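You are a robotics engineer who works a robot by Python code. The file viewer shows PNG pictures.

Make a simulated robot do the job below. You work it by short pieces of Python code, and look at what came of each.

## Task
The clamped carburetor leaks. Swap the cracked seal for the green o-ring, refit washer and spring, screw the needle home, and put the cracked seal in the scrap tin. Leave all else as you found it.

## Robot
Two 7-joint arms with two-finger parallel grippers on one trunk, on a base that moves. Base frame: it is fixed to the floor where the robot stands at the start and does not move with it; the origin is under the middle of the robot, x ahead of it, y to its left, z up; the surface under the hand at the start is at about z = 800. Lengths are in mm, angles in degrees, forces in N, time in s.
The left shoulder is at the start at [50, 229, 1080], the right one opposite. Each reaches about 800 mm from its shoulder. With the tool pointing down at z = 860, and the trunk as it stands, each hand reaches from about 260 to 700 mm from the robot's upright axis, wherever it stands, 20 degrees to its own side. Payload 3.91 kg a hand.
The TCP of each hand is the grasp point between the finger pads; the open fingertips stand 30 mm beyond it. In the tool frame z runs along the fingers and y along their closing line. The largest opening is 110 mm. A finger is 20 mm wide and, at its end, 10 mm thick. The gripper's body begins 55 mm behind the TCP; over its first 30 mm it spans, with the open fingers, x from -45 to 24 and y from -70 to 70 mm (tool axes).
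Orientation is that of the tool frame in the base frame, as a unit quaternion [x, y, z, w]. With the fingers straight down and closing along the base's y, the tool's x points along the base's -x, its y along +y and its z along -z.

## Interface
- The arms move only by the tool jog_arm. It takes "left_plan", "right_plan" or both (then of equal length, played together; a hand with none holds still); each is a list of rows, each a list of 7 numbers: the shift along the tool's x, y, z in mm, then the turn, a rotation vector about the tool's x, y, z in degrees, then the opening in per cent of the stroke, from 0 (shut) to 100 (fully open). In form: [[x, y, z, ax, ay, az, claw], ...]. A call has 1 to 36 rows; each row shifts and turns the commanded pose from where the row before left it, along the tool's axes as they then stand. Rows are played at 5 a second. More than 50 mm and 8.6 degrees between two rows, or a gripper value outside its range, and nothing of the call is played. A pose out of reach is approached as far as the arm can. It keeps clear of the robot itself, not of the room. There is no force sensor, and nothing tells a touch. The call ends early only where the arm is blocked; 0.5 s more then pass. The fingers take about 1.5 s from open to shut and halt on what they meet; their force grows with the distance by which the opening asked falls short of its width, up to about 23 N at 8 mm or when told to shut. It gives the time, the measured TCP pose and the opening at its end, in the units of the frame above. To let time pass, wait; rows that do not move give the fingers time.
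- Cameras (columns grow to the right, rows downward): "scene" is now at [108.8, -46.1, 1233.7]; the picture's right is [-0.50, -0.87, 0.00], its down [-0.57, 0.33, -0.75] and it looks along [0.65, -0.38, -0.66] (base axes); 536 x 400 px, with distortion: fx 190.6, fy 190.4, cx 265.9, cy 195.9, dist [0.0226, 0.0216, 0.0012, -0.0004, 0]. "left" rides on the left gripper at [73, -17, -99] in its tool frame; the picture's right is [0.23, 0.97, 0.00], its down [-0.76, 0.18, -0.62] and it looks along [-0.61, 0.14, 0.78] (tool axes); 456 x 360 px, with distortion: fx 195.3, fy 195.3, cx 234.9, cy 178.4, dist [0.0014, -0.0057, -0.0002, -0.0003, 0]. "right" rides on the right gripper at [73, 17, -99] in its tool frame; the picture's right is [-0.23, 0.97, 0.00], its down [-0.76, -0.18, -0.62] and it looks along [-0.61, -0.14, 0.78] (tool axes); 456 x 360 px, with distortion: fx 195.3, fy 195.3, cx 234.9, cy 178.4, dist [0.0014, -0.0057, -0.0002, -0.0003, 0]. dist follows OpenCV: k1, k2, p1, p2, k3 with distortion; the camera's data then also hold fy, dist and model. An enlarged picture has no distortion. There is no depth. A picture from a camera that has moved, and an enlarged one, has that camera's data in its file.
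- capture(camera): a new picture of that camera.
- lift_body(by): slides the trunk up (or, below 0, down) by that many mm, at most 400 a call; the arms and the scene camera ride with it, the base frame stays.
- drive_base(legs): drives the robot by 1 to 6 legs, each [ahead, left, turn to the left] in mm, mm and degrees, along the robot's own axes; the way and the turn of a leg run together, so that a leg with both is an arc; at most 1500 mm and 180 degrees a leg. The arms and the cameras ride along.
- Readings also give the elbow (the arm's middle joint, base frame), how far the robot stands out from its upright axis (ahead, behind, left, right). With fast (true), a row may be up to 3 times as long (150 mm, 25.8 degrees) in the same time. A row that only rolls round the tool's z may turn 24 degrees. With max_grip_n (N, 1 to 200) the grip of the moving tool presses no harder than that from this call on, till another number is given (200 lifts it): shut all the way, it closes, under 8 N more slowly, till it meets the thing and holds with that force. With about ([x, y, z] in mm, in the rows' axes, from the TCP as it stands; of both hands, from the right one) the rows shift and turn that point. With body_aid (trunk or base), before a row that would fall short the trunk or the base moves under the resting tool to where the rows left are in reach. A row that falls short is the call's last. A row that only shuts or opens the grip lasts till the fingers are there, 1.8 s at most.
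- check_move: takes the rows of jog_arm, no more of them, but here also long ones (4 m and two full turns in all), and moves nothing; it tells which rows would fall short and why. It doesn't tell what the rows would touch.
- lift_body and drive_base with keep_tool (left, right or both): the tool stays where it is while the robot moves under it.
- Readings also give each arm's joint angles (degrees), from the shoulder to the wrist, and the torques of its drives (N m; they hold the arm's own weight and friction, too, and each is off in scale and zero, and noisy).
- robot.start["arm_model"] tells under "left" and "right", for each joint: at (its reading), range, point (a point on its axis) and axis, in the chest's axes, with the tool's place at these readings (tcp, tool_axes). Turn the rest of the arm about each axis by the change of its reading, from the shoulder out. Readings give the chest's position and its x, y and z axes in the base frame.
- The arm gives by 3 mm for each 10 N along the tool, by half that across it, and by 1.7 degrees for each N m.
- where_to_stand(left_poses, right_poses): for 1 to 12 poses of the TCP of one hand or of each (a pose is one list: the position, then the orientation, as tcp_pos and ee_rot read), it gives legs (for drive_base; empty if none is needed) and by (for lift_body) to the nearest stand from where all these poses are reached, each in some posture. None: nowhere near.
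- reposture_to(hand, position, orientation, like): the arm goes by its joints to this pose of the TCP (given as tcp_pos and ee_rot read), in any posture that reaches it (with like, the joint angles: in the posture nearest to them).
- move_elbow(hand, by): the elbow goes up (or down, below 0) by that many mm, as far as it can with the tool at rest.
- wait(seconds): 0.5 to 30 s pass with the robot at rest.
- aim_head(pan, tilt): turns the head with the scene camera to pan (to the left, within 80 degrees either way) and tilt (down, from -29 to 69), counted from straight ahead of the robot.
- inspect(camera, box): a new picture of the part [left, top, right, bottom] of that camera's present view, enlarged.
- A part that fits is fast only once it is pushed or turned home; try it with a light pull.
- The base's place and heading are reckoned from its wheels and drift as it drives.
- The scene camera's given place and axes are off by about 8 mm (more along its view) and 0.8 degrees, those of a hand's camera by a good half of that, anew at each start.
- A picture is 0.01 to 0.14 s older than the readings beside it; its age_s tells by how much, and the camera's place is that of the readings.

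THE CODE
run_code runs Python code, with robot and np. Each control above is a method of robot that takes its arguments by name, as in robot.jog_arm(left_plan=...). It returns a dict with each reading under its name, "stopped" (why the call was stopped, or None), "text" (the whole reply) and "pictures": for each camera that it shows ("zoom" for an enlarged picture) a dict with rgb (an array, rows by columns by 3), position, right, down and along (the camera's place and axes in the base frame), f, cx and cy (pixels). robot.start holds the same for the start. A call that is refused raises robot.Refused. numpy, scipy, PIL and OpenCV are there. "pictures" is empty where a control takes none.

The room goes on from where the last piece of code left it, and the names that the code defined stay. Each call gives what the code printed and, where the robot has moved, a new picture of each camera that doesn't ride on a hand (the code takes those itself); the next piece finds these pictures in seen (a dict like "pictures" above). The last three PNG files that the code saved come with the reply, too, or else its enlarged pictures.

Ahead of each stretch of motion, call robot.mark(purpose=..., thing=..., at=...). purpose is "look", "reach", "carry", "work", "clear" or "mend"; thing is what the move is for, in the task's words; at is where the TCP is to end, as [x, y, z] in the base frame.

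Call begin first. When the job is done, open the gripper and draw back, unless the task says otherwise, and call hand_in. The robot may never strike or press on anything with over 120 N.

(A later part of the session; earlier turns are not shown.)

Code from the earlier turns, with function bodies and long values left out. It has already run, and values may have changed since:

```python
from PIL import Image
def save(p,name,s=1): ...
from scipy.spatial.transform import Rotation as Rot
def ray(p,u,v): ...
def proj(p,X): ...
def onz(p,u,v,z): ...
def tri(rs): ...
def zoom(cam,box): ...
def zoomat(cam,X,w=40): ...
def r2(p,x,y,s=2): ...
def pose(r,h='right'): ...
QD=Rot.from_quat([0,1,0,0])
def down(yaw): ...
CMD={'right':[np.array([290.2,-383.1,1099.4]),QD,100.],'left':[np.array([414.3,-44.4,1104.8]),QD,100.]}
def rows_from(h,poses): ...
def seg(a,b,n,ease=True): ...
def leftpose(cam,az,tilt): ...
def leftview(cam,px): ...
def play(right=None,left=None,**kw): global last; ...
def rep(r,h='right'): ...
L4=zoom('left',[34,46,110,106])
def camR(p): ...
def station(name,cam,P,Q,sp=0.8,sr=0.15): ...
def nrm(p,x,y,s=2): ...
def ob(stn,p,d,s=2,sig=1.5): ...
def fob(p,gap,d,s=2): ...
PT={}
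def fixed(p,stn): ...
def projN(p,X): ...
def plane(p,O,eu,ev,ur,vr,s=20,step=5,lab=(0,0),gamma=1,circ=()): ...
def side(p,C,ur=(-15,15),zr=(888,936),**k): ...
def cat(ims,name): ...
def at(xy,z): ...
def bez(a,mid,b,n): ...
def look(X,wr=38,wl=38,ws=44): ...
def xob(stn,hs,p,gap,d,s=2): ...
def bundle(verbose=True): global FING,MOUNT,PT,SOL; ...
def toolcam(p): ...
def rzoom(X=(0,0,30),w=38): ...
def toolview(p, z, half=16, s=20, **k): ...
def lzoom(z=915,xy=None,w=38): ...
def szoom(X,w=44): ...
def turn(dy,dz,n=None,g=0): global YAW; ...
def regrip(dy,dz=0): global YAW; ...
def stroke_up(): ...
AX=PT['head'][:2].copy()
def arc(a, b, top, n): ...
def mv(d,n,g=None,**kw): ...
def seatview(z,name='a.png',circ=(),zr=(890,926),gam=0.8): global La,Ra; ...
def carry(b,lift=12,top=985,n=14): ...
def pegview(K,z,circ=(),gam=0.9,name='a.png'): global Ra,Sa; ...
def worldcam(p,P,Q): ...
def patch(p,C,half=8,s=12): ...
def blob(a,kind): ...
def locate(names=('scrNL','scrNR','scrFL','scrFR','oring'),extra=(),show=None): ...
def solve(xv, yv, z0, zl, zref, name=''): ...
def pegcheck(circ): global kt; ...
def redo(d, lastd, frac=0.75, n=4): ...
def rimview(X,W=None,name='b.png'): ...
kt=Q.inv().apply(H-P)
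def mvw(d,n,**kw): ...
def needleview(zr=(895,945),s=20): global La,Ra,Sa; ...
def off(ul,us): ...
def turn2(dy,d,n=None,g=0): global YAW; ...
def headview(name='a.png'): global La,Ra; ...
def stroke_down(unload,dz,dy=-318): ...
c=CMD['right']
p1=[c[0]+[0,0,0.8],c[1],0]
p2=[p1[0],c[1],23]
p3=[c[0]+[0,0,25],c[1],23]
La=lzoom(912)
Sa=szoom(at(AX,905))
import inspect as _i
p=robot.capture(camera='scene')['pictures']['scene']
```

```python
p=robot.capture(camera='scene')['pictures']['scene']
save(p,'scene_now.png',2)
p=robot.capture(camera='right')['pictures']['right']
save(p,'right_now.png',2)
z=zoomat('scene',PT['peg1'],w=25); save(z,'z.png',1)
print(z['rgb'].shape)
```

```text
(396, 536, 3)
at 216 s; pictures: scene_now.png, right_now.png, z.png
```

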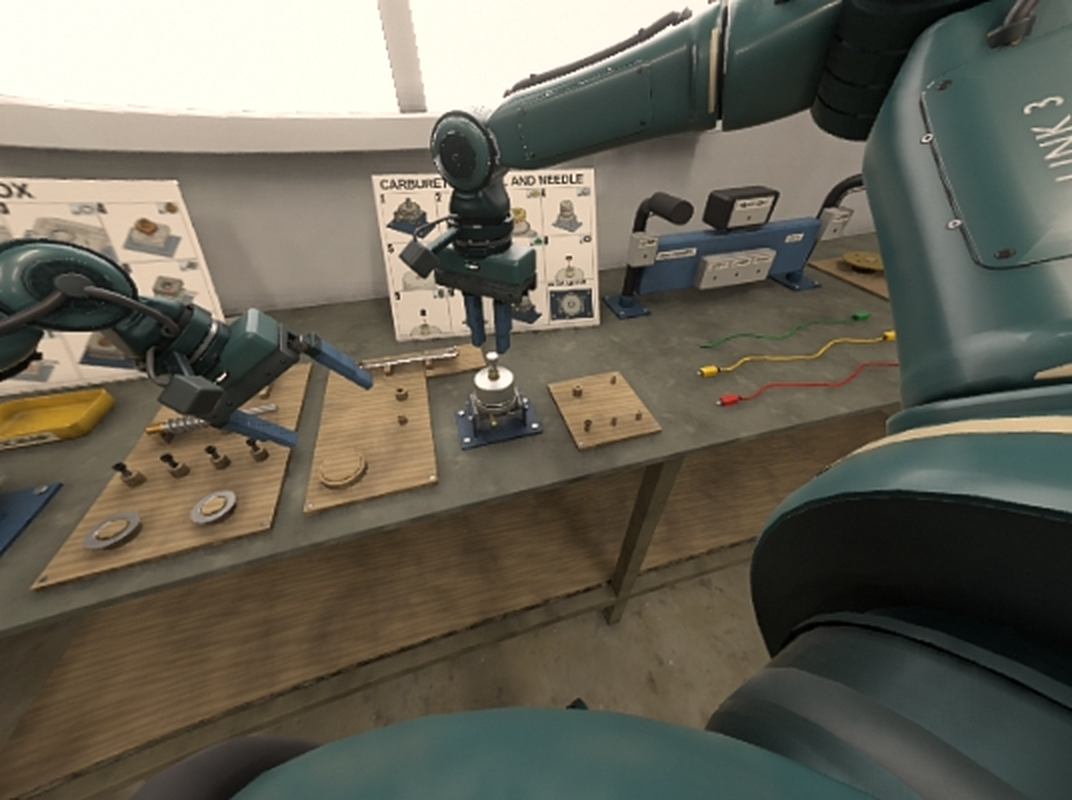

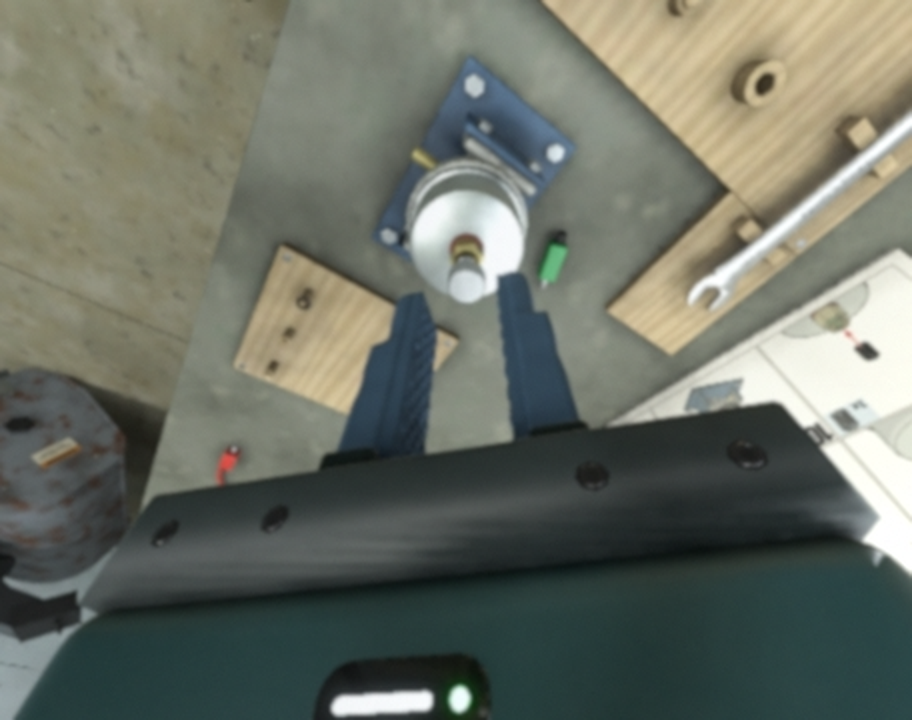

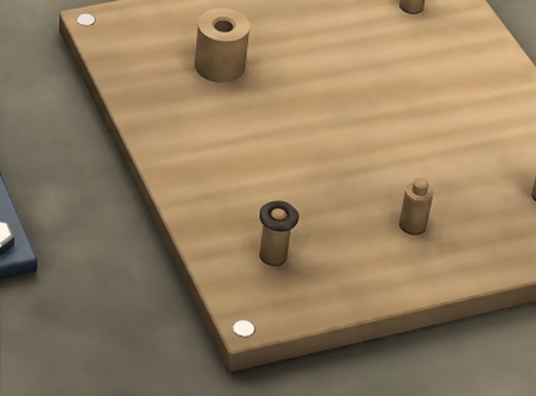

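```python
K=PT['peg1'].copy(); YAW=-45
tgt=[at(K,861),down(YAW),15.]
poses=bez(CMD['right'],at(K+[3,4,0],985),tgt,13)
for q in poses: print(np.round(q[0],1), round(q[2],1))
print(robot.check_move(right_plan=rows_from('right',poses))['text'])
robot.mark(purpose='reach',thing='cracked seal',at=[float(K[0]),float(K[1]),851.4])
r=play(right=poses)
pegcheck([])
```

```text
[ 494.3 -219.7  974. ] 22.6
[ 484.7 -231.6  974.1] 22.1
[ 474.  -244.9  973. ] 21.5
[ 463.  -258.6  969.8] 20.9
[ 452.4 -271.9  964.3] 20.1
[ 442.8 -283.9  956.1] 19.4
[ 434.4 -294.3  945.3] 18.6
[ 427.7 -302.8  932.3] 17.9
[ 422.6 -309.2  917.5] 17.1
[ 419.  -313.6  901.8] 16.5
[ 416.8 -316.4  886.4] 15.9
[ 415.7 -317.9  872.3] 15.4
[ 415.2 -318.5  861. ] 15.0
every row is in reach
right t 218.8 stopped None P [ 412.2 -317.8  863. ] err [-3.03  0.67  2.  ] rot err [-0.04 -0.11 -0.69] gap 16.8 
  j [-50.1, 122.7, 34.2, 112.3, 102.3, -64.0, 87.7] tq [11.4, 4.0, 5.47, -1.41, 0.09, -0.05, -0.16] chest [-0.1, 1.0, 1079.9]
oring no None
locate ['scrNL', 'scrNR', 'scrFL'] dx [-2.57  1.05  2.78  0.02 -0.03 -0.71] sd [0.12 0.13 0.26] res [ 0.52  0.12 -0.72 -0.38 -0.08  0.22]
peg in tool [-2.54  1.08 38.93]
at 219 s; pictures: scene, a.png
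```

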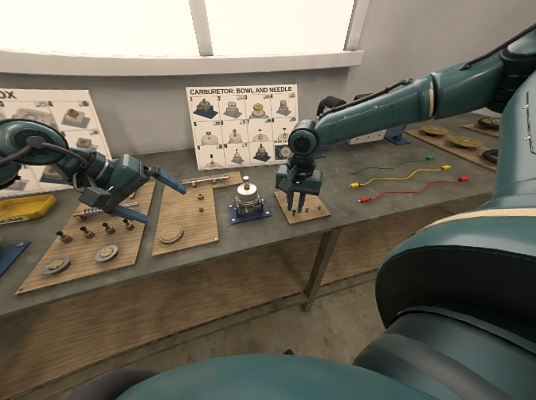

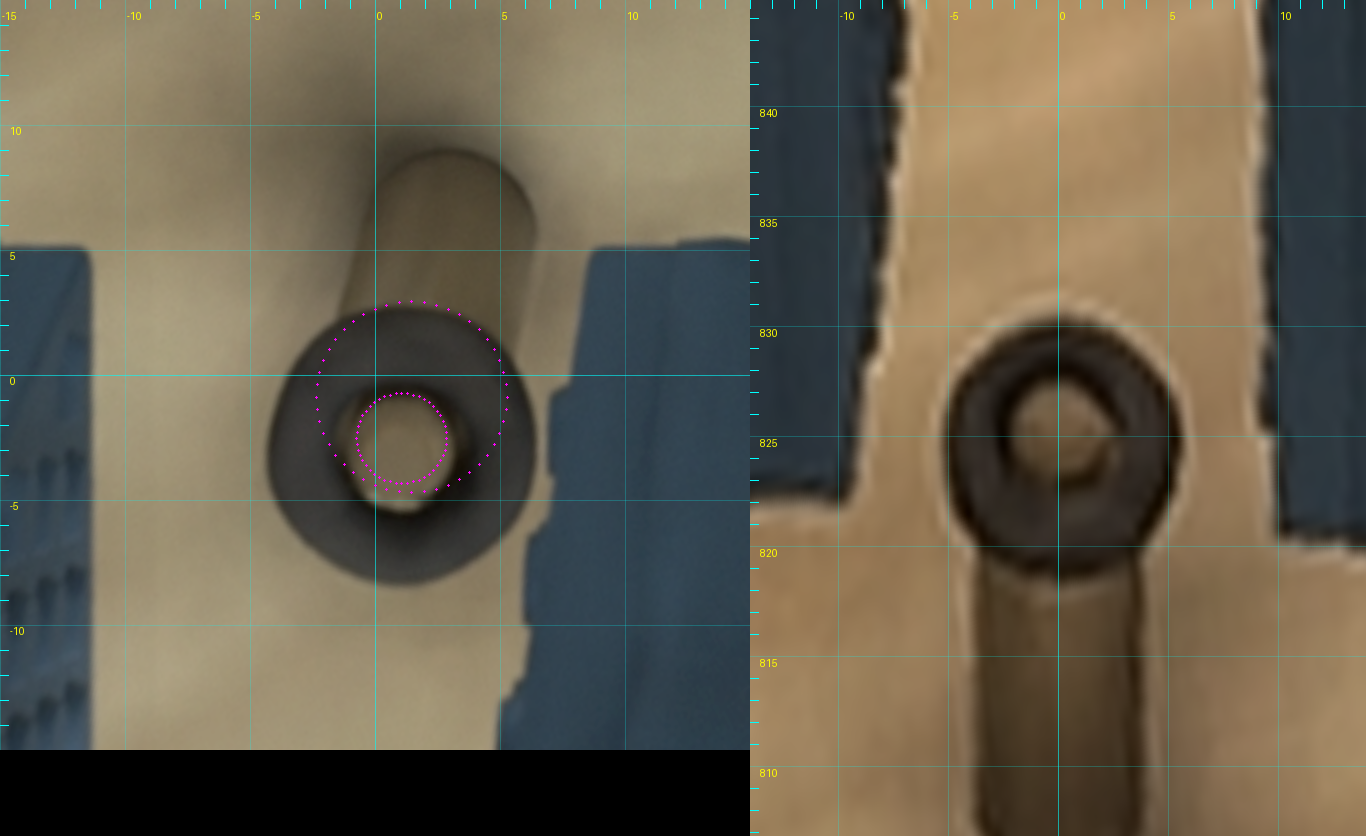

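```python
r=mv([-2.0,1.0,12.2],7)
pegcheck([])
```

```text
right t 220.6 stopped None P [ 416.  -318.4  851.5] err [-1.35  0.78  2.7 ] rot err [-0.04 -0.11 -0.8 ] gap 16.8 
  j [-52.2, 123.5, 34.0, 111.3, 101.6, -62.0, 87.8] tq [10.23, 4.1, 5.63, -1.41, -0.09, 0.08, -0.08] chest [-0.1, 1.0, 1079.9]
oring no None
locate ['scrNL', 'scrNR', 'scrFL'] dx [-1.64  1.14  2.28  0.03 -0.04 -0.75] sd [0.1  0.1  0.24] res [ 0.54  0.16 -0.69 -0.4  -0.1   0.18]
peg in tool [ 0.03 -0.67 26.22]
at 221 s; pictures: scene, a.png
```

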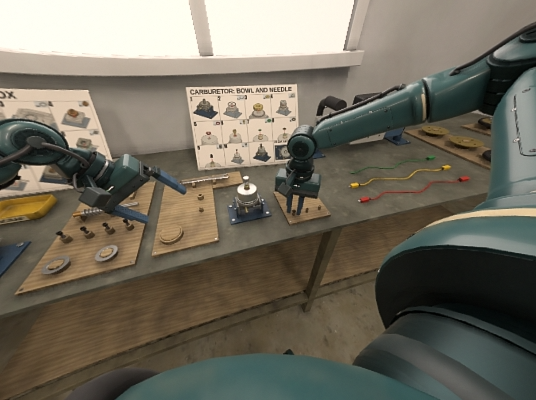

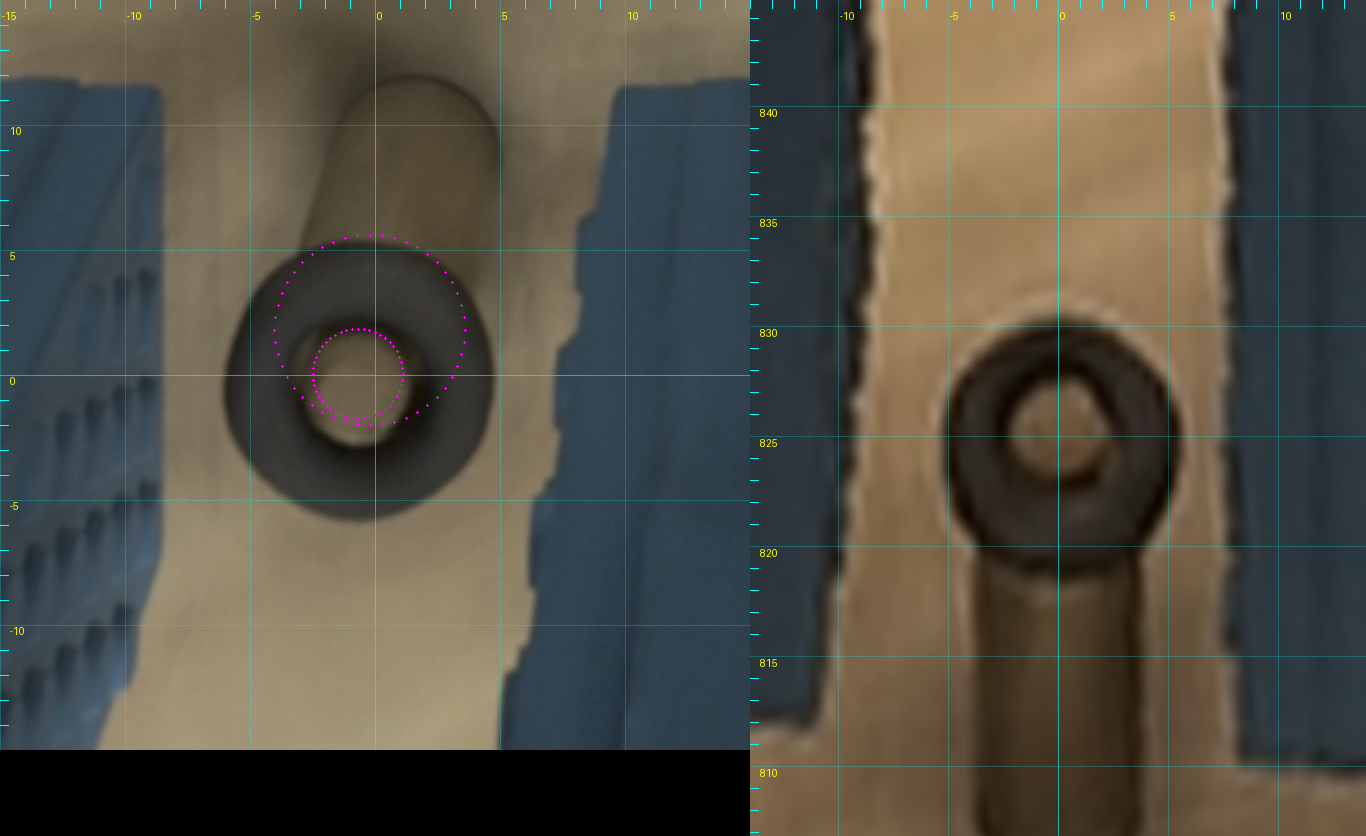

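```python
c=CMD['right']
r=play(right=[[c[0],c[1],0.]],max_grip_n=7)
pegview(K,kt[2],circ=[(kt,1.8)])
```

```text
right t 221.6 stopped None P [ 415.7 -318.   851.3] err [-1.65  1.18  2.5 ] rot err [-0.15 -0.06 -0.8 ] gap 10.3 
  j [-52.2, 123.6, 34.0, 111.3, 101.7, -62.1, 87.8] tq [11.14, 3.3, 6.12, -1.68, -0.08, 0.33, -0.09] chest [-0.2, 1.0, 1079.9]
at 222 s; pictures: scene, a.png
```

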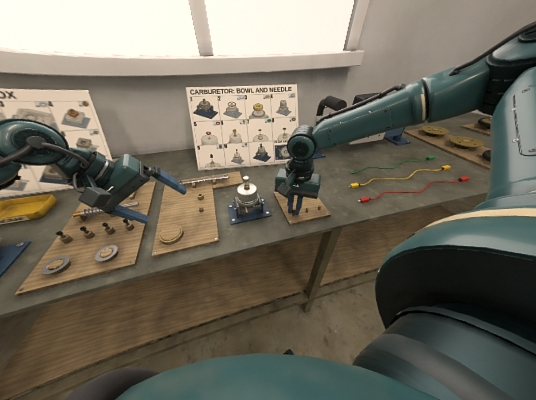

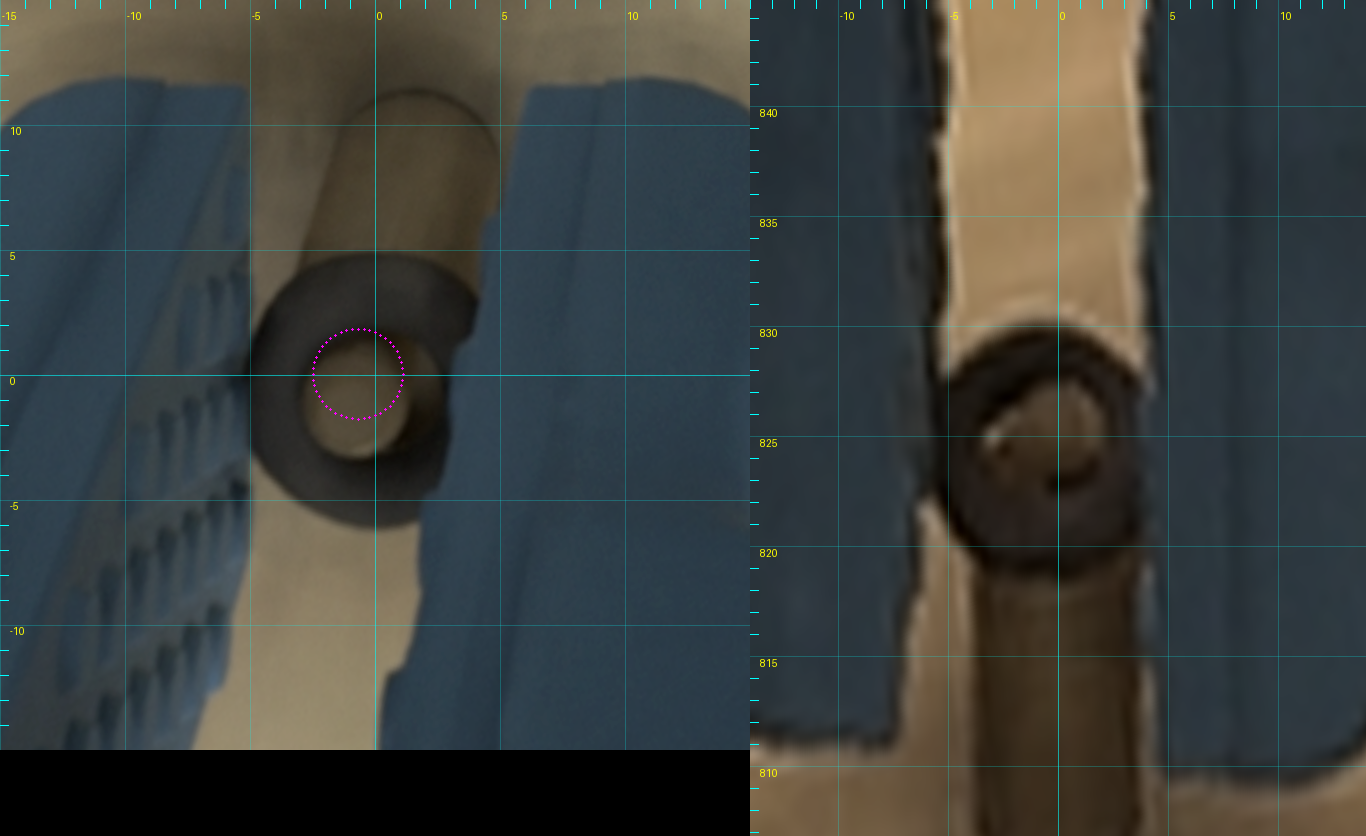

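```python
print({k:v for k,v in last.items() if k not in('pictures',)})
TIN=np.array([820,345,810.])
def tilted(yaw,tilt):
    # fingers lean away from the robot by tilt, towards azimuth yaw
    return Rot.from_euler('z',yaw,degrees=True)*Rot.from_euler('y',-tilt,degrees=True)*QD
for yaw,tilt in [(0,0),(20,0),(20,20),(20,30),(40,30),(0,30)]:
    Q=tilted(yaw,tilt); P=TIN+[0,0,8]-Q.apply([0,0,30])
    w=robot.where_to_stand(right_poses=[list(map(float,P))+list(map(float,Q.as_quat())),list(map(float,P+[0,0,80]))+list(map(float,Q.as_quat()))])
    print(yaw,tilt,np.round(Q.apply([0,0,1]),2),w['text'])
```

```text
{'stopped': None, 'text': "clock: 221.6\nleft_tcp_pos: [521.5, 10.8, 932.7]\nleft_ee_rot: [0.071, 0.958, -0.275, 0.03]\nleft_finger_gap: 109.8\nleft_joint angles: [83.0, 25.9, -77.3, 83.3, -80.3, 71.5, -133.8]\nleft_joint torques: [15.39, 0.21, 7.05, -0.17, 0.21, -0.46, -0.23]\nleft_elbow: [333.4, 347.7, 1049.1]\nright_tcp_pos: [415.7, -318.0, 851.3]\nright_ee_rot: [0.389, 0.921, -0.001, 0.001]\nright_finger_gap: 10.3\nright_joint angles: [-52.2, 123.6, 34.0, 111.3, 101.7, -62.1, 87.8]\nright_joint torques: [11.14, 3.3, 6.12, -1.68, -0.08, 0.33, -0.09]\nright_elbow: [204.9, -481.2, 1176.6]\nright joints allow a turn about the tool's z of: [100.0, -260.0]\ntrunk travel left (down, up): [-300.0, 203.0]\nrobot x, y, heading: [1.4, 1.4, -0.0]\nstands out: [567.0, 295.0, 415.0, 555.0]\nchest position: [-0.2, 1.0, 1079.9]\nchest axes: [[1.0, 0.0, 0.0001], [0.0, 1.0, 0.0], [-0.0001, 0.0, 1.0]]\nhead pan, tilt: [-30.1, 41.4]", 'clock': 221.6, 'left_tcp_pos': [521.5, 10.8, 932.7], 'left_ee_rot': [0.071, 0.958, -0.275, 0.03], 'left_finger_gap': 109.8, 'left_joint angles': [83.0, 25.9, -77.3, 83.3, -80.3, 71.5, -133.8], 'left_joint torques': [15.39, 0.21, 7.05, -0.17, 0.21,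 -0.46, -0.23], 'left_elbow': [333.4, 347.7, 1049.1], 'right_tcp_pos': [415.7, -318.0, 851.3], 'right_ee_rot': [0.389, 0.921, -0.001, 0.001], 'right_finger_gap': 10.3, 'right_joint angles': [-52.2, 123.6, 34.0, 111.3, 101.7, -62.1, 87.8], 'right_joint torques': [11.14, 3.3, 6.12, -1.68, -0.08, 0.33, -0.09], 'right_elbow': [204.9, -481.2, 1176.6], "right joints allow a turn about the tool's z of": [100.0, -260.0], 'trunk travel left (down, up)': [-300.0, 203.0], 'robot x, y, heading': [1.4, 1.4, -0.0], 'stands out': [567.0, 295.0, 415.0, 555.0], 'chest position': [-0.2, 1.0, 1079.9], 'chest axes': [[1.0, 0.0, 0.0001], [0.0, 1.0, 0.0], [-0.0001, 0.0, 1.0]], 'head pan, tilt': [-30.1, 41.4]}
0 0 [ 0.  0. -1.] legs: [[225.0, 525.0, 0.0], [0.0, 0.0, 15.0]]
by: 0.0
20 0 [ 0.  0. -1.] legs: [[225.0, 525.0, 0.0], [0.0, 0.0, 15.0]]
by: 0.0
20 20 [ 0.32  0.12 -0.94] legs: [[225.0, 450.0, 0.0]]
by: 0.0
20 30 [ 0.47  0.17 -0.87] legs: [[150.0, 225.0, 0.0], [0.0, 0.0, 30.0]]
by: 0.0
40 30 [ 0.38  0.32 -0.87] legs: [[150.0, 225.0, 0.0], [0.0, 0.0, 30.0]]
by: 0.0
0 30 [ 0.5   0.   -0.87] legs: [[225.0, 450.0, 0.0]]
by: 0.0
at 222 s; pictures: scene
```

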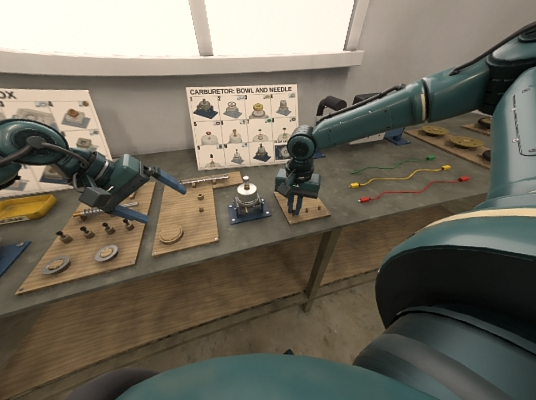

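```python
s=robot.start
print([k for k in s.keys()])
for k in s:
    if k not in('pictures','text','arm_model'): print(k,s[k])
save(s['pictures']['scene'],'start.png',2)
p=robot.capture(camera='left')['pictures']['left']; save(p,'left_now.png',2)
print(s['arm_model']['right'])
```

```text
['stopped', 'text', 'clock', 'left_tcp_pos', 'left_ee_rot', 'left_finger_gap', 'left_joint angles', 'left_joint torques', 'left_elbow', 'right_tcp_pos', 'right_ee_rot', 'right_finger_gap', 'right_joint angles', 'right_joint torques', 'right_elbow', 'trunk travel left (down, up)', 'robot x, y, heading', 'stands out', 'chest position', 'chest axes', 'head pan, tilt', 'pictures', 'arm_model']
stopped None
clock 0.0
left_tcp_pos [414.8, -44.8, 1104.5]
left_ee_rot [0.0, 1.0, 0.0, 0.0]
left_finger_gap 109.8
left_joint angles [109.3, 3.2, -74.6, 76.7, -73.9, 109.7, -101.1]
left_joint torques [13.57, 1.78, 6.26, -2.51, -0.06, -0.11, -0.25]
left_elbow [340.2, 227.2, 1190.5]
right_tcp_pos [290.2, -383.6, 1099.6]
right_ee_rot [0.0, 1.0, 0.0, 0.0]
right_finger_gap 110.0
right_joint angles [17.3, 113.5, 10.9, 116.9, 124.2, -103.6, 29.7]
right_joint torques [4.23, 7.79, 4.59, -3.26, 0.02, 0.05, -0.05]
right_elbow [31.9, -512.3, 1206.2]
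trunk travel left (down, up) [-300.0, 203.0]
robot x, y, heading [1.4, 1.4, -0.0]
stands out [459.0, 295.0, 295.0, 584.0]
chest position [0.3, 0.1, 1080.6]
chest axes [[1.0, 0.0, 0.0], [0.0, 1.0, 0.0], [0.0, 0.0, 1.0]]
head pan, tilt [-30.1, 41.4]
{'at': [17.27, 113.5, 10.88, 116.85, 124.19, -103.62, 29.68], 'range': [[-66.0, 170.0], [-23.0, 147.0], [-147.0, 147.0], [2.0, 144.0], [-164.0, 164.0], [-115.0, 115.0], [-172.0, 172.0]], 'point': [[50.0, -164.6, 0.0], [50.0, -229.0, 0.0], [39.0, -314.3, 35.4], [31.0, -511.8, 127.2], [118.0, -481.3, 160.7], [290.2, -383.1, 208.8], [290.2, -383.1, 153.8]], 'axis': [[0.0, -1.0, 0.0], [-0.9549, 0.0, -0.2969], [-0.1184, -0.9171, 0.3808], [-0.4475, 0.3916, 0.804], [0.8443, 0.4813, 0.2355], [0.4953, -0.8687, -0.0001], [0.0, 0.0001, -1.0]], 'slides': [False, False, False, False, False, False, False], 'tcp': [290.2, -383.1, 18.8], 'tool_axes': [[-1.0, -0.0002, 0.0], [-0.0002, 1.0, 0.0001], [0.0, 0.0001, -1.0]]}
at 222 s; pictures: start.png, left_now.png
```

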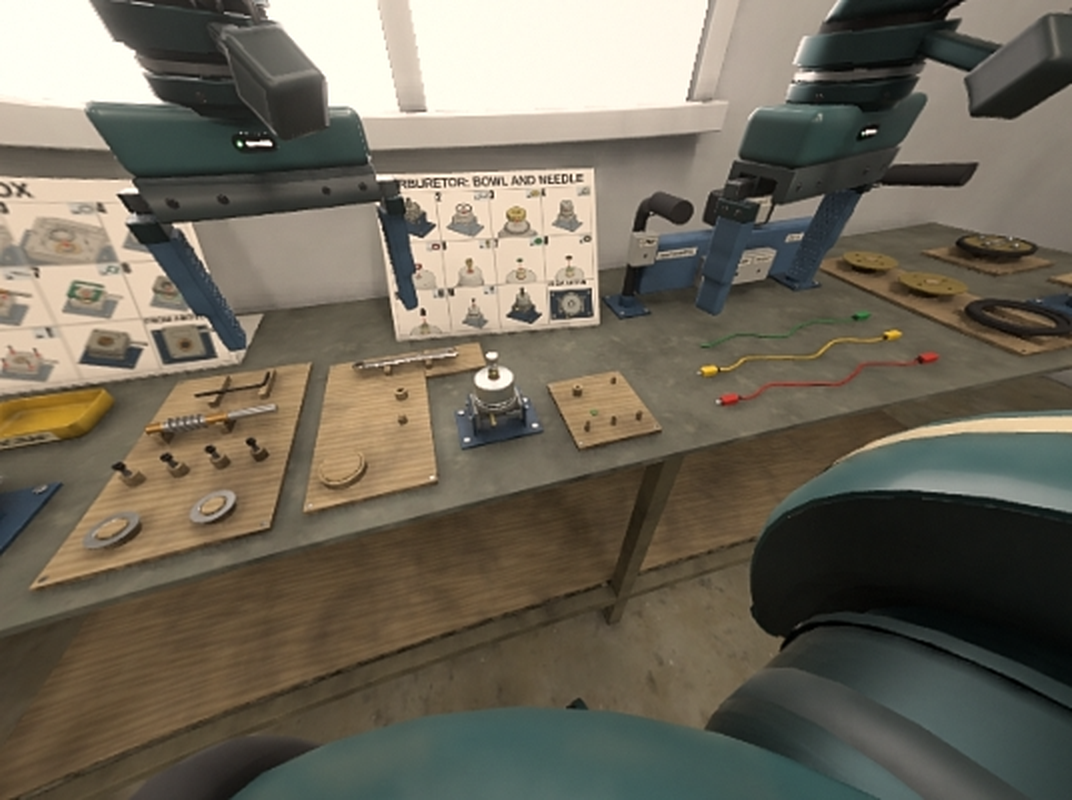

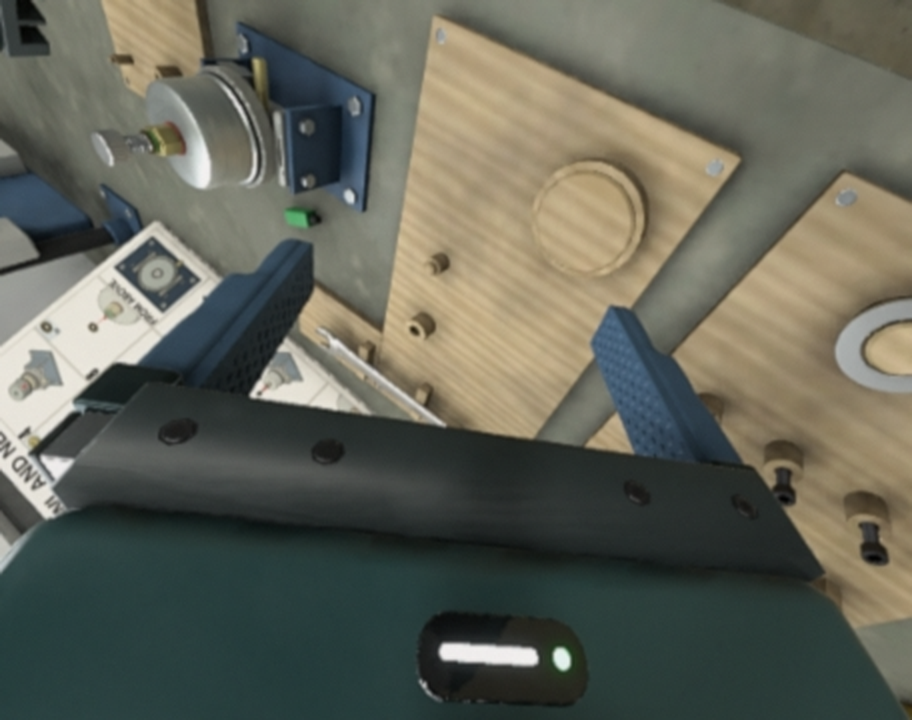

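```python
c=CMD['right']; cl=CMD['left']
b=[np.array([430.,-270.,1010.]),down(-10),0.]
pre=[[c[0]+[0,0,k],c[1],0.] for k in (1.5,5,11)]
pr=pre+bez(pre[-1],at(c[0],960),b,11)
bl=[np.array([330.,300.,1050.]),down(0),100.]
pl=bez(cl,[470,110,1040],bl,14)
for a_,b_ in zip(pr,pl): print(np.round(a_[0]),np.round(b_[0]))
ck=robot.check_move(right_plan=rows_from('right',pr),left_plan=rows_from('left',pl)); print(ck['text'])
print(np.abs(np.array(rows_from('left',pl))).max(0))
```

```text
[ 417. -319.  850.] [517.  19. 942.]
[ 417. -319.  854.] [510.  31. 953.]
[ 417. -319.  860.] [502.  46. 966.]
[ 417. -319.  871.] [491.  64. 979.]
[ 418. -318.  886.] [479.  85. 992.]
[ 418. -317.  903.] [ 464.  108. 1004.]
[ 419. -314.  921.] [ 448.  133. 1016.]
[ 420. -310.  939.] [ 430.  159. 1025.]
[ 421. -304.  956.] [ 411.  186. 1033.]
[ 423. -297.  971.] [ 393.  213. 1039.]
[ 425. -290.  985.] [ 374.  239. 1044.]
[ 427. -282.  996.] [ 357.  263. 1047.]
[ 429. -275. 1004.] [ 342.  284. 1049.]
[ 430. -270. 1010.] [ 330.  300. 1050.]
every row is in reach
[ 19.97  24.56  20.8    2.87   0.31   0.74 100.  ]
at 222 s; pictures: scene
```

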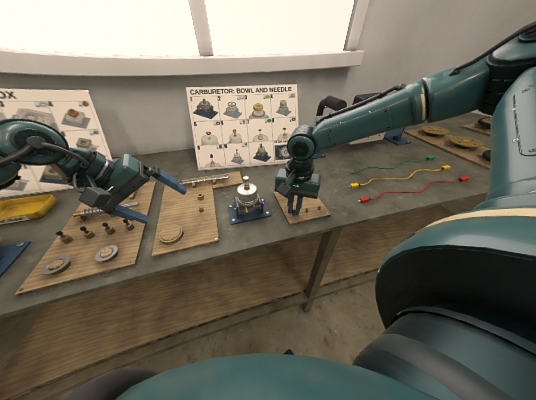

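```python
robot.mark(purpose='carry',thing='cracked seal',at=[430,-270,1010])
r=play(right=pr,left=pl)
Ra=rzoom((0,0,28)); 
im=toolview(Ra,27,s=25,half=15,gamma=0.9); im.save('a.png')
robot.mark(purpose='look',thing='scrap tin',at=[430,-270,1010])
r=robot.aim_head(pan=25,tilt=38); print(r['head pan, tilt'],r['stands out'])
S1=robot.capture(camera='scene')['pictures']['scene']; save(S1,'s1.png',2)
L1=robot.capture(camera='left')['pictures']['left']; save(L1,'l1.png',2)
```

```text
right t 224.9 stopped None P [ 429.4 -269.9 1012.5] err [-0.6  0.1  2.5] rot err [ 0.    0.   -0.67] gap 10.3 
  j [-40.2, 130.0, 48.0, 105.5, 118.5, -82.5, 52.8] tq [10.94, 3.74, 5.44, -2.38, 0.0, 0.12, -0.07] chest [0.1, 0.8, 1079.8]
left t 224.9 stopped None P [ 330.2  300.4 1049.2] err [ 0.2  0.4 -0.8] rot err [-0.    0.23 -0.11] gap 109.8 
  j [103.2, 71.1, -71.4, 122.2, -68.3, 113.5, -123.8] tq [7.1, -0.82, 5.43, -2.78, -0.16, -0.01, -0.31] chest [0.1, 0.8, 1079.8]
[25.0, 38.1] [478.0, 295.0, 582.0, 531.0]
at 226 s; pictures: scene, a.png, s1.png, l1.png
```

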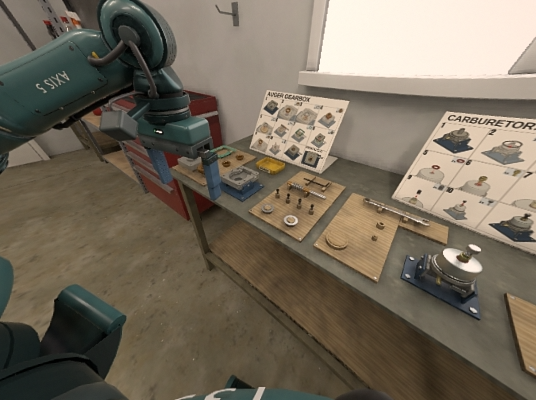

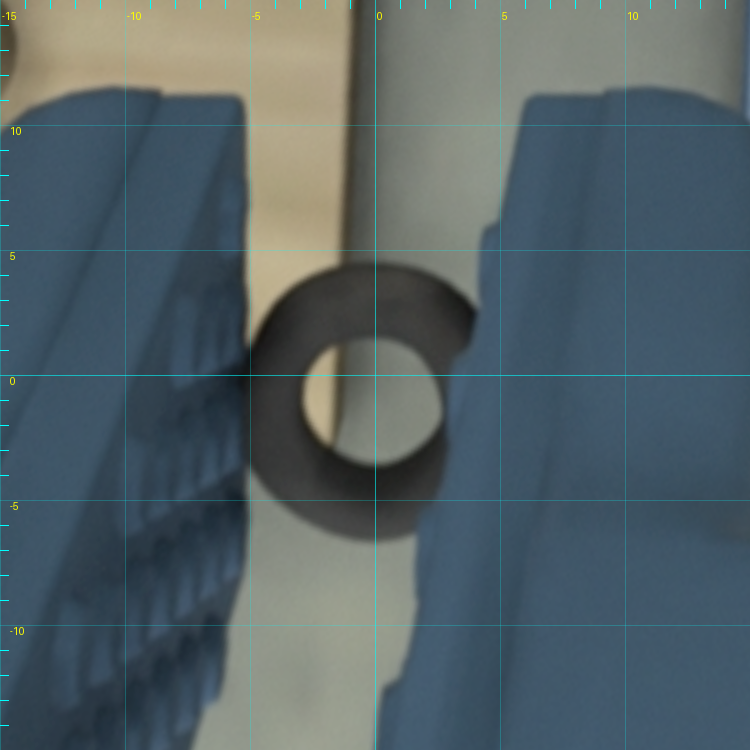

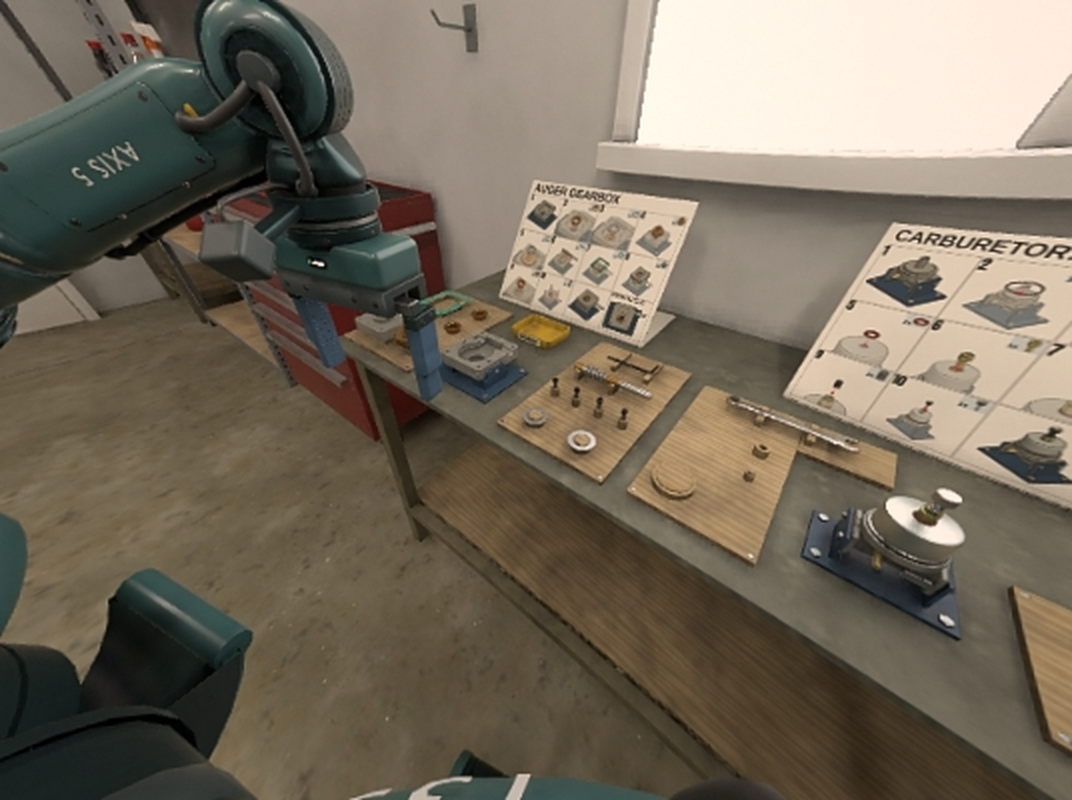

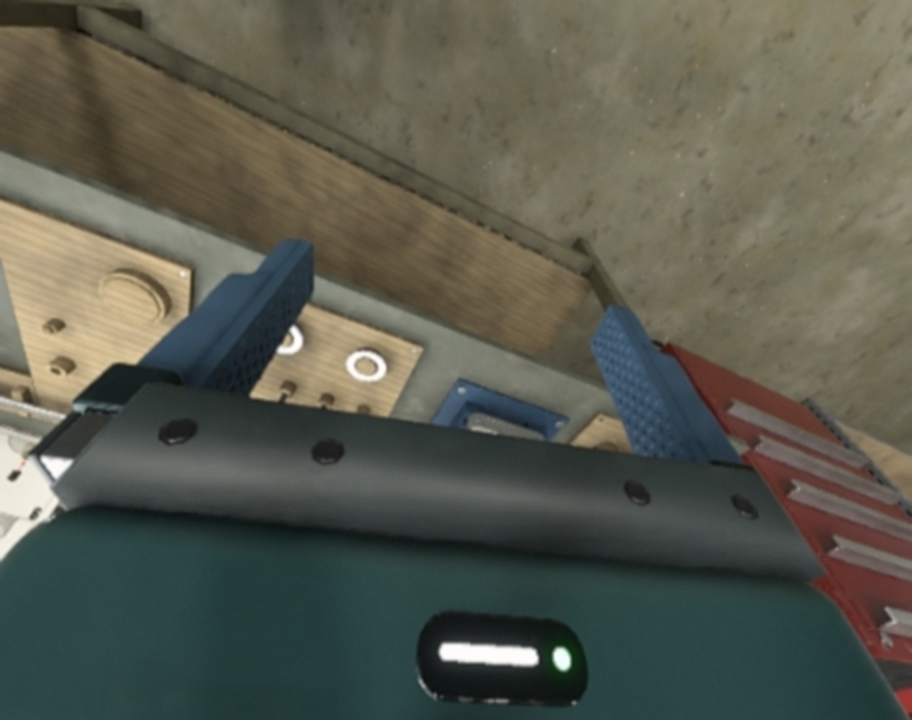

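```python
Z1=zoom('scene',[245,145,295,182]); save(Z1,'z1.png',2)
for nm,(u,v),z in [('edge',(172,171),800),('edge',(268,231),800),('edge',(400,312),800),('edge',(500,372),800),('leg foot',(210,270),0),('cab foot',(189,220),0),('cab foot2',(147,191),0),('poster L',(250,149),800),('poster R',(321,173),800)]:
    X=onz(S1,u,v,z); print(nm,np.round(X), 'n',round(X[0]*.974-X[1]*.225),'t',round(X[0]*.225+X[1]*.974))
Z2=zoom('scene',[200,80,360,200]); save(Z2,'z2.png',2)
```

```text
edge [610. 731. 800.] n 430 t 849
edge [470. 198. 800.] n 413 t 299
edge [ 388. -138.  800.] n 409 t -47
edge [ 364. -264.  800.] n 414 t -175
leg foot [620. 707.   0.] n 445 t 828
cab foot [ 936. 1189.    0.] n 644 t 1368
cab foot2 [1088. 1906.    0.] n 631 t 2101
poster L [962. 530. 800.] n 818 t 733
poster R [874. 126. 800.] n 823 t 319
at 226 s; pictures: z1.png, z2.png
```

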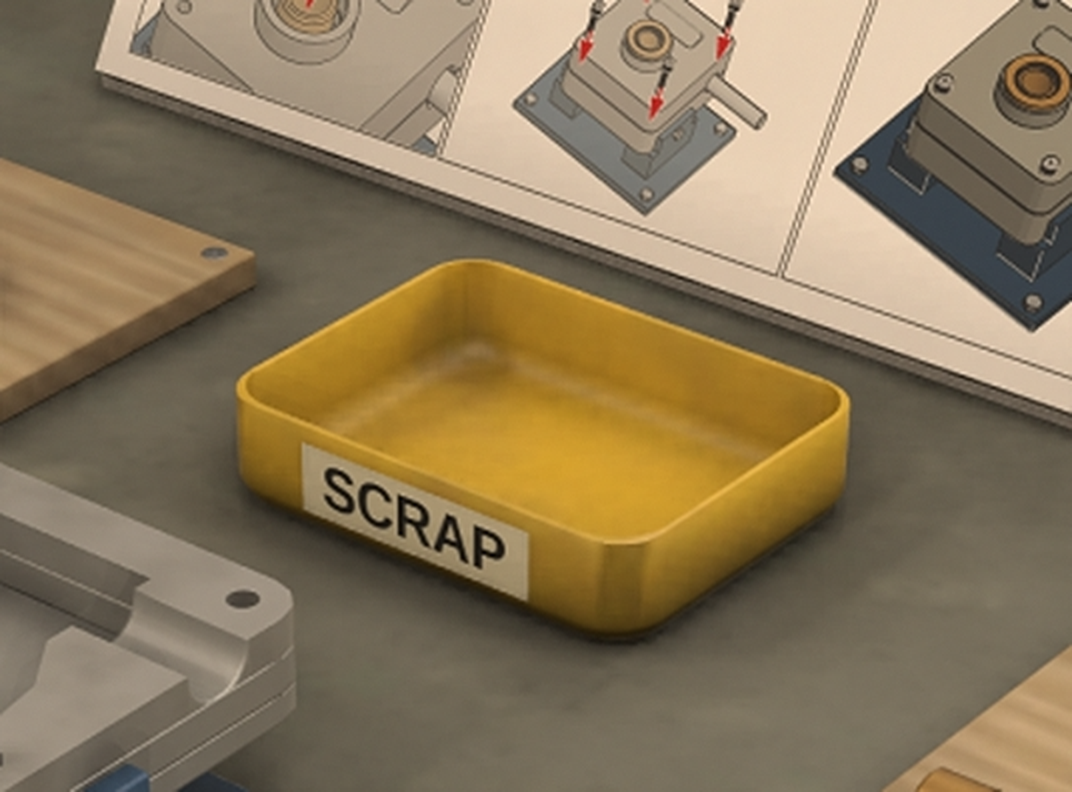

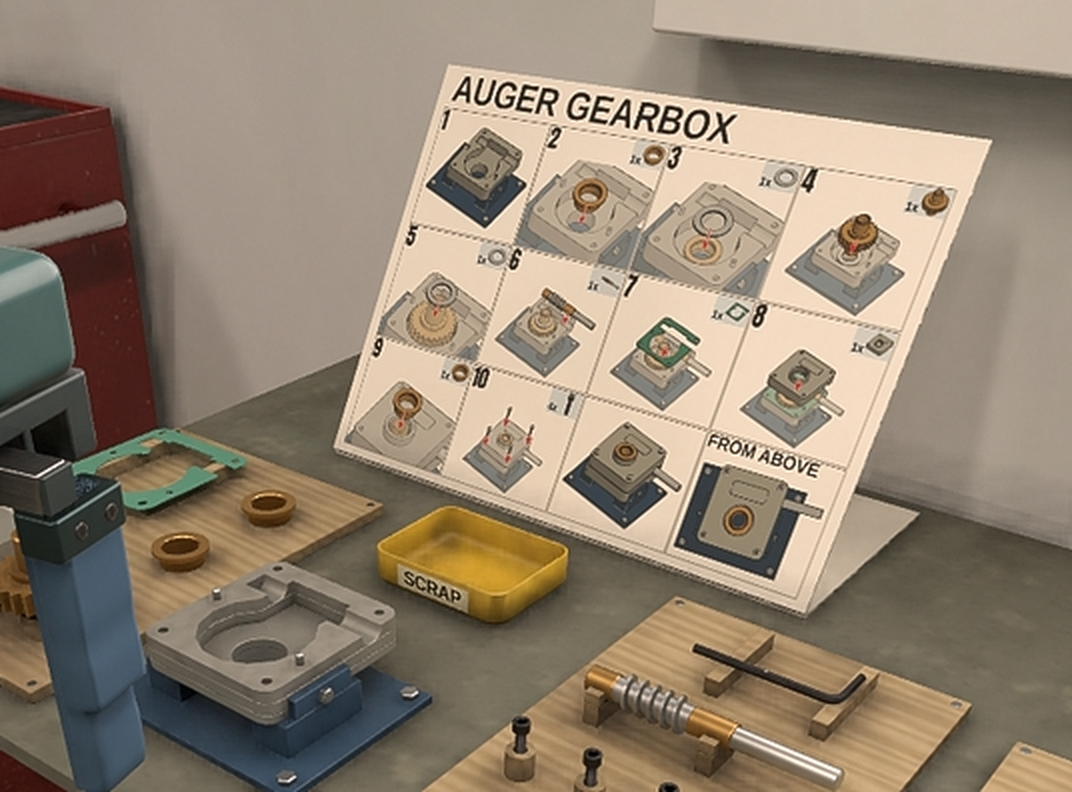

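```python
nv=np.array([.974,-.225,0]); tv=np.array([.225,.974,0])
B=onz(Z1,620/2,638/2,800); print('near corner foot',B)
for z in (820,824,828):
    X=onz(Z1,620/2,543/2,z); print(z,X)
C=[onz(Z1,u/2,v/2,824) for u,v in [(625,543),(848,398),(465,260),(238,390)]]
print(np.round(C)); TIN=np.mean(C,0); print(TIN,TIN@nv,TIN@tv)
# gearbox top, poster top
G=onz(Z2,285/2,790/2,800); print('gear plate corner',G,G@nv,G@tv)
for z in (850,860,870):
    print(z,[np.round([onz(Z2,u/2,v/2,z)@nv,onz(Z2,u/2,v/2,z)@tv]) for u,v in [(265,690),(395,612),(283,563),(148,630)]])
for z in (1000,1040,1080):
    print('poster top',z,[np.round([onz(Z2,u/2,v/2,z)@nv,onz(Z2,u/2,v/2,z)@tv]) for u,v in [(450,66),(992,140)]])
print('poster foot',[np.round([onz(Z2,u/2,v/2,800)@nv,onz(Z2,u/2,v/2,800)@tv]) for u,v in [(335,452),(806,615)]])
# reach test: put the target into the present base frame for a few stands
def rel(X,bx,by,h): 
    R=Rot.from_euler('z',-h,degrees=True); return R.apply(np.array(X)-[bx,by,0]),R
for (n_,t_,h,tilt) in [(70,560,0,10),(70,520,0,15),(70,480,0,20),(60,400,15,15),(60,350,20,15),(60,350,20,20),(50,300,25,20)]:
    bxy=n_*nv+t_*tv
    X,R=rel(at(TIN,806),bxy[0],bxy[1],h)
    sh=np.array([50,-229,0]); az=np.degrees(np.arctan2(X[1]-sh[1],X[0]-sh[0]))
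    Q=tilted(az,tilt); P=X-Q.apply([0,0,30])
    ps=seg(CMD['right'],[P+[0,0,80],Q,0],6)+[[P,Q,0]]
    W=P-Q.apply([0,0,190])
    print(n_,t_,h,tilt,np.round(bxy[:2]),'X',np.round(X),'az',round(az),'wrist dist',round(np.linalg.norm(W-[50,-229,1080])),robot.check_move(right_plan=rows_from('right',ps))['text'][:150])
```

```text
near corner foot [772.61 307.57 800.  ]
820 [775.87 309.52 820.  ]
824 [769.56 306.95 824.  ]
828 [763.25 304.37 828.  ]
[[770. 306. 824.]
 [845. 287. 824.]
 [869. 387. 824.]
 [794. 405. 824.]]
[819.34 346.16 824.  ] 720.14802836671 521.5071602016159
gear plate corner [565.3  345.28 800.  ] 472.9149802492514 463.49665351568325
850 [array([486., 485.]), array([591., 482.]), array([593., 574.]), array([488., 581.])]
860 [array([476., 475.]), array([578., 471.]), array([580., 561.]), array([478., 568.])]
870 [array([466., 464.]), array([566., 460.]), array([568., 548.]), array([468., 555.])]
poster top 1000 [array([1270.,  967.]), array([1280.,  409.])]
poster top 1040 [array([1074.,  816.]), array([1083.,  352.])]
poster top 1080 [array([879., 665.]), array([886., 294.])]
poster foot [array([817., 735.]), array([818., 319.])]
70 560 0 10 [194. 530.] X [ 625. -184.  806.] az 5 wrist dist 542 right hand would fall short: row 5, 6, 7 (row 5: joint 1, 2 at its end (1 is at the shoulder); short by 41.0 mm and 3.0 degrees; another posture of th
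70 520 0 15 [185. 491.] X [ 634. -145.  806.] az 8 wrist dist 537 right hand would fall short: row 4, 5, 6, 7 (row 4: joint 1, 2 at its end (1 is at the shoulder); short by 13.0 mm and 1.0 degrees; another posture of
70 480 0 20 [176. 452.] X [ 643. -106.  806.] az 12 wrist dist 535 right hand would fall short: row 4, 5, 6, 7 (row 4: joint 1, 2 at its end (1 is at the shoulder); short by 28.0 mm and 3.0 degrees; another posture of
60 400 15 15 [148. 376.] X [ 640. -203.  806.] az 3 wrist dist 537 right hand would fall short: row 5, 6, 7 (row 5: joint 1, 2 at its end (1 is at the shoulder); short by 30.0 mm and 2.0 degrees; another posture of th
60 350 20 15 [137. 327.] X [ 647. -216.  806.] az 1 wrist dist 544 right hand would fall short: row 5, 6, 7 (row 5: joint 1, 2 at its end (1 is at the shoulder); short by 30.0 mm and 2.0 degrees; another posture of th
60 350 20 20 [137. 327.] X [ 647. -216.  806.] az 1 wrist dist 527 right hand would fall short: row 5, 6, 7 (row 5: joint 1, 2 at its end (1 is at the shoulder); short by 13.0 mm and 1.0 degrees; another posture of th
50 300 25 20 [116. 281.] X [ 665. -238.  806.] az -1 wrist dist 544 right hand would fall short: row 5, 6, 7 (row 5: joint 1, 2 at its end (1 is at the shoulder); short by 17.0 mm and 1.0 degrees; another posture of th
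at 226 s; pictures: scene
```

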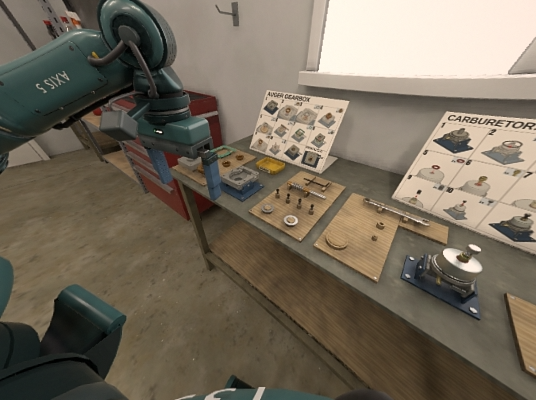

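```python
Z3=zoom('scene',[190,340,270,400]); 
a=Z3['rgb']; Image.fromarray((255*(a/255.)**0.55).astype(np.uint8)).resize((1072,800)).save('z3.png')
for z in (100,200,300,400): print(z,np.round(onz(S1,233,376,z)), np.round(onz(S1,255,388,z)))
print(S1['position'])
for (n_,t_,h,tilt) in [(60,500,15,10),(60,450,20,15),(60,400,30,10),(60,400,30,15),(60,350,35,15),(50,300,40,15),(40,300,45,15),(30,300,45,20),(30,250,50,20),(0,250,50,25),(0,300,45,25),(0,200,55,25),(0,0,65,40)]:
    bxy=n_*nv+t_*tv
    X,R=rel(at(TIN,806),bxy[0],bxy[1],h)
    sh=np.array([50,-229,0]); az=np.degrees(np.arctan2(X[1]-sh[1],X[0]-sh[0]))
    Q=tilted(az,tilt); P=X-Q.apply([0,0,30])
    ps=seg(CMD['right'],[P+[0,0,80],Q,0],6)+[[P,Q,0]]
    W=P-Q.apply([0,0,190])
    print(n_,t_,h,tilt,np.round(bxy[:2]),'X',np.round(X),'az',round(az),'wrist dist',round(np.linalg.norm(W-[50,-229,1080])),robot.check_move(right_plan=rows_from('right',ps))['text'][:130])
```

```text
100 [230. 250. 100.] [239. 148. 100.]
200 [220. 231. 200.] [228. 138. 200.]
300 [210. 213. 300.] [217. 129. 300.]
400 [200. 195. 400.] [206. 119. 400.]
[ 114.9   39.9 1238.9]
60 500 15 10 [171. 474.] X [ 593. -291.  806.] az -6 wrist dist 512 right hand would fall short: row 7 (row 7: joint 1, 2 at its end (1 is at the shoulder); short by 20.0 mm and 0.0 degrees; another
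60 450 20 15 [160. 425.] X [ 593. -300.  806.] az -7 wrist dist 494 every row is in reach
60 400 30 10 [148. 376.] X [ 566. -361.  806.] az -14 wrist dist 498 every row is in reach
60 400 30 15 [148. 376.] X [ 566. -361.  806.] az -14 wrist dist 480 every row is in reach
60 350 35 15 [137. 327.] X [ 570. -376.  806.] az -16 wrist dist 487 every row is in reach
50 300 40 15 [116. 281.] X [ 581. -402.  806.] az -18 wrist dist 505 every row is in reach
40 300 45 15 [106. 283.] X [ 549. -460.  806.] az -25 wrist dist 496 every row is in reach
30 300 45 20 [ 97. 285.] X [ 554. -468.  806.] az -25 wrist dist 487 every row is in reach
30 250 50 20 [ 85. 237.] X [ 556. -492.  806.] az -27 wrist dist 499 every row is in reach
0 250 50 25 [ 56. 244.] X [ 569. -519.  806.] az -29 wrist dist 507 every row is in reach
0 300 45 25 [ 68. 292.] X [ 570. -493.  806.] az -27 wrist dist 496 every row is in reach
0 200 55 25 [ 45. 195.] X [ 568. -547.  806.] az -32 wrist dist 521 every row is in reach
0 0 65 40 [0. 0.] X [ 660. -596.  806.] az -31 wrist dist 580 right hand would fall short: row 7 (row 7: joint 1 at its end (1 is at the shoulder); short by 58.0 mm and 0.0 degrees; another po
at 226 s; pictures: scene, z3.png
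```

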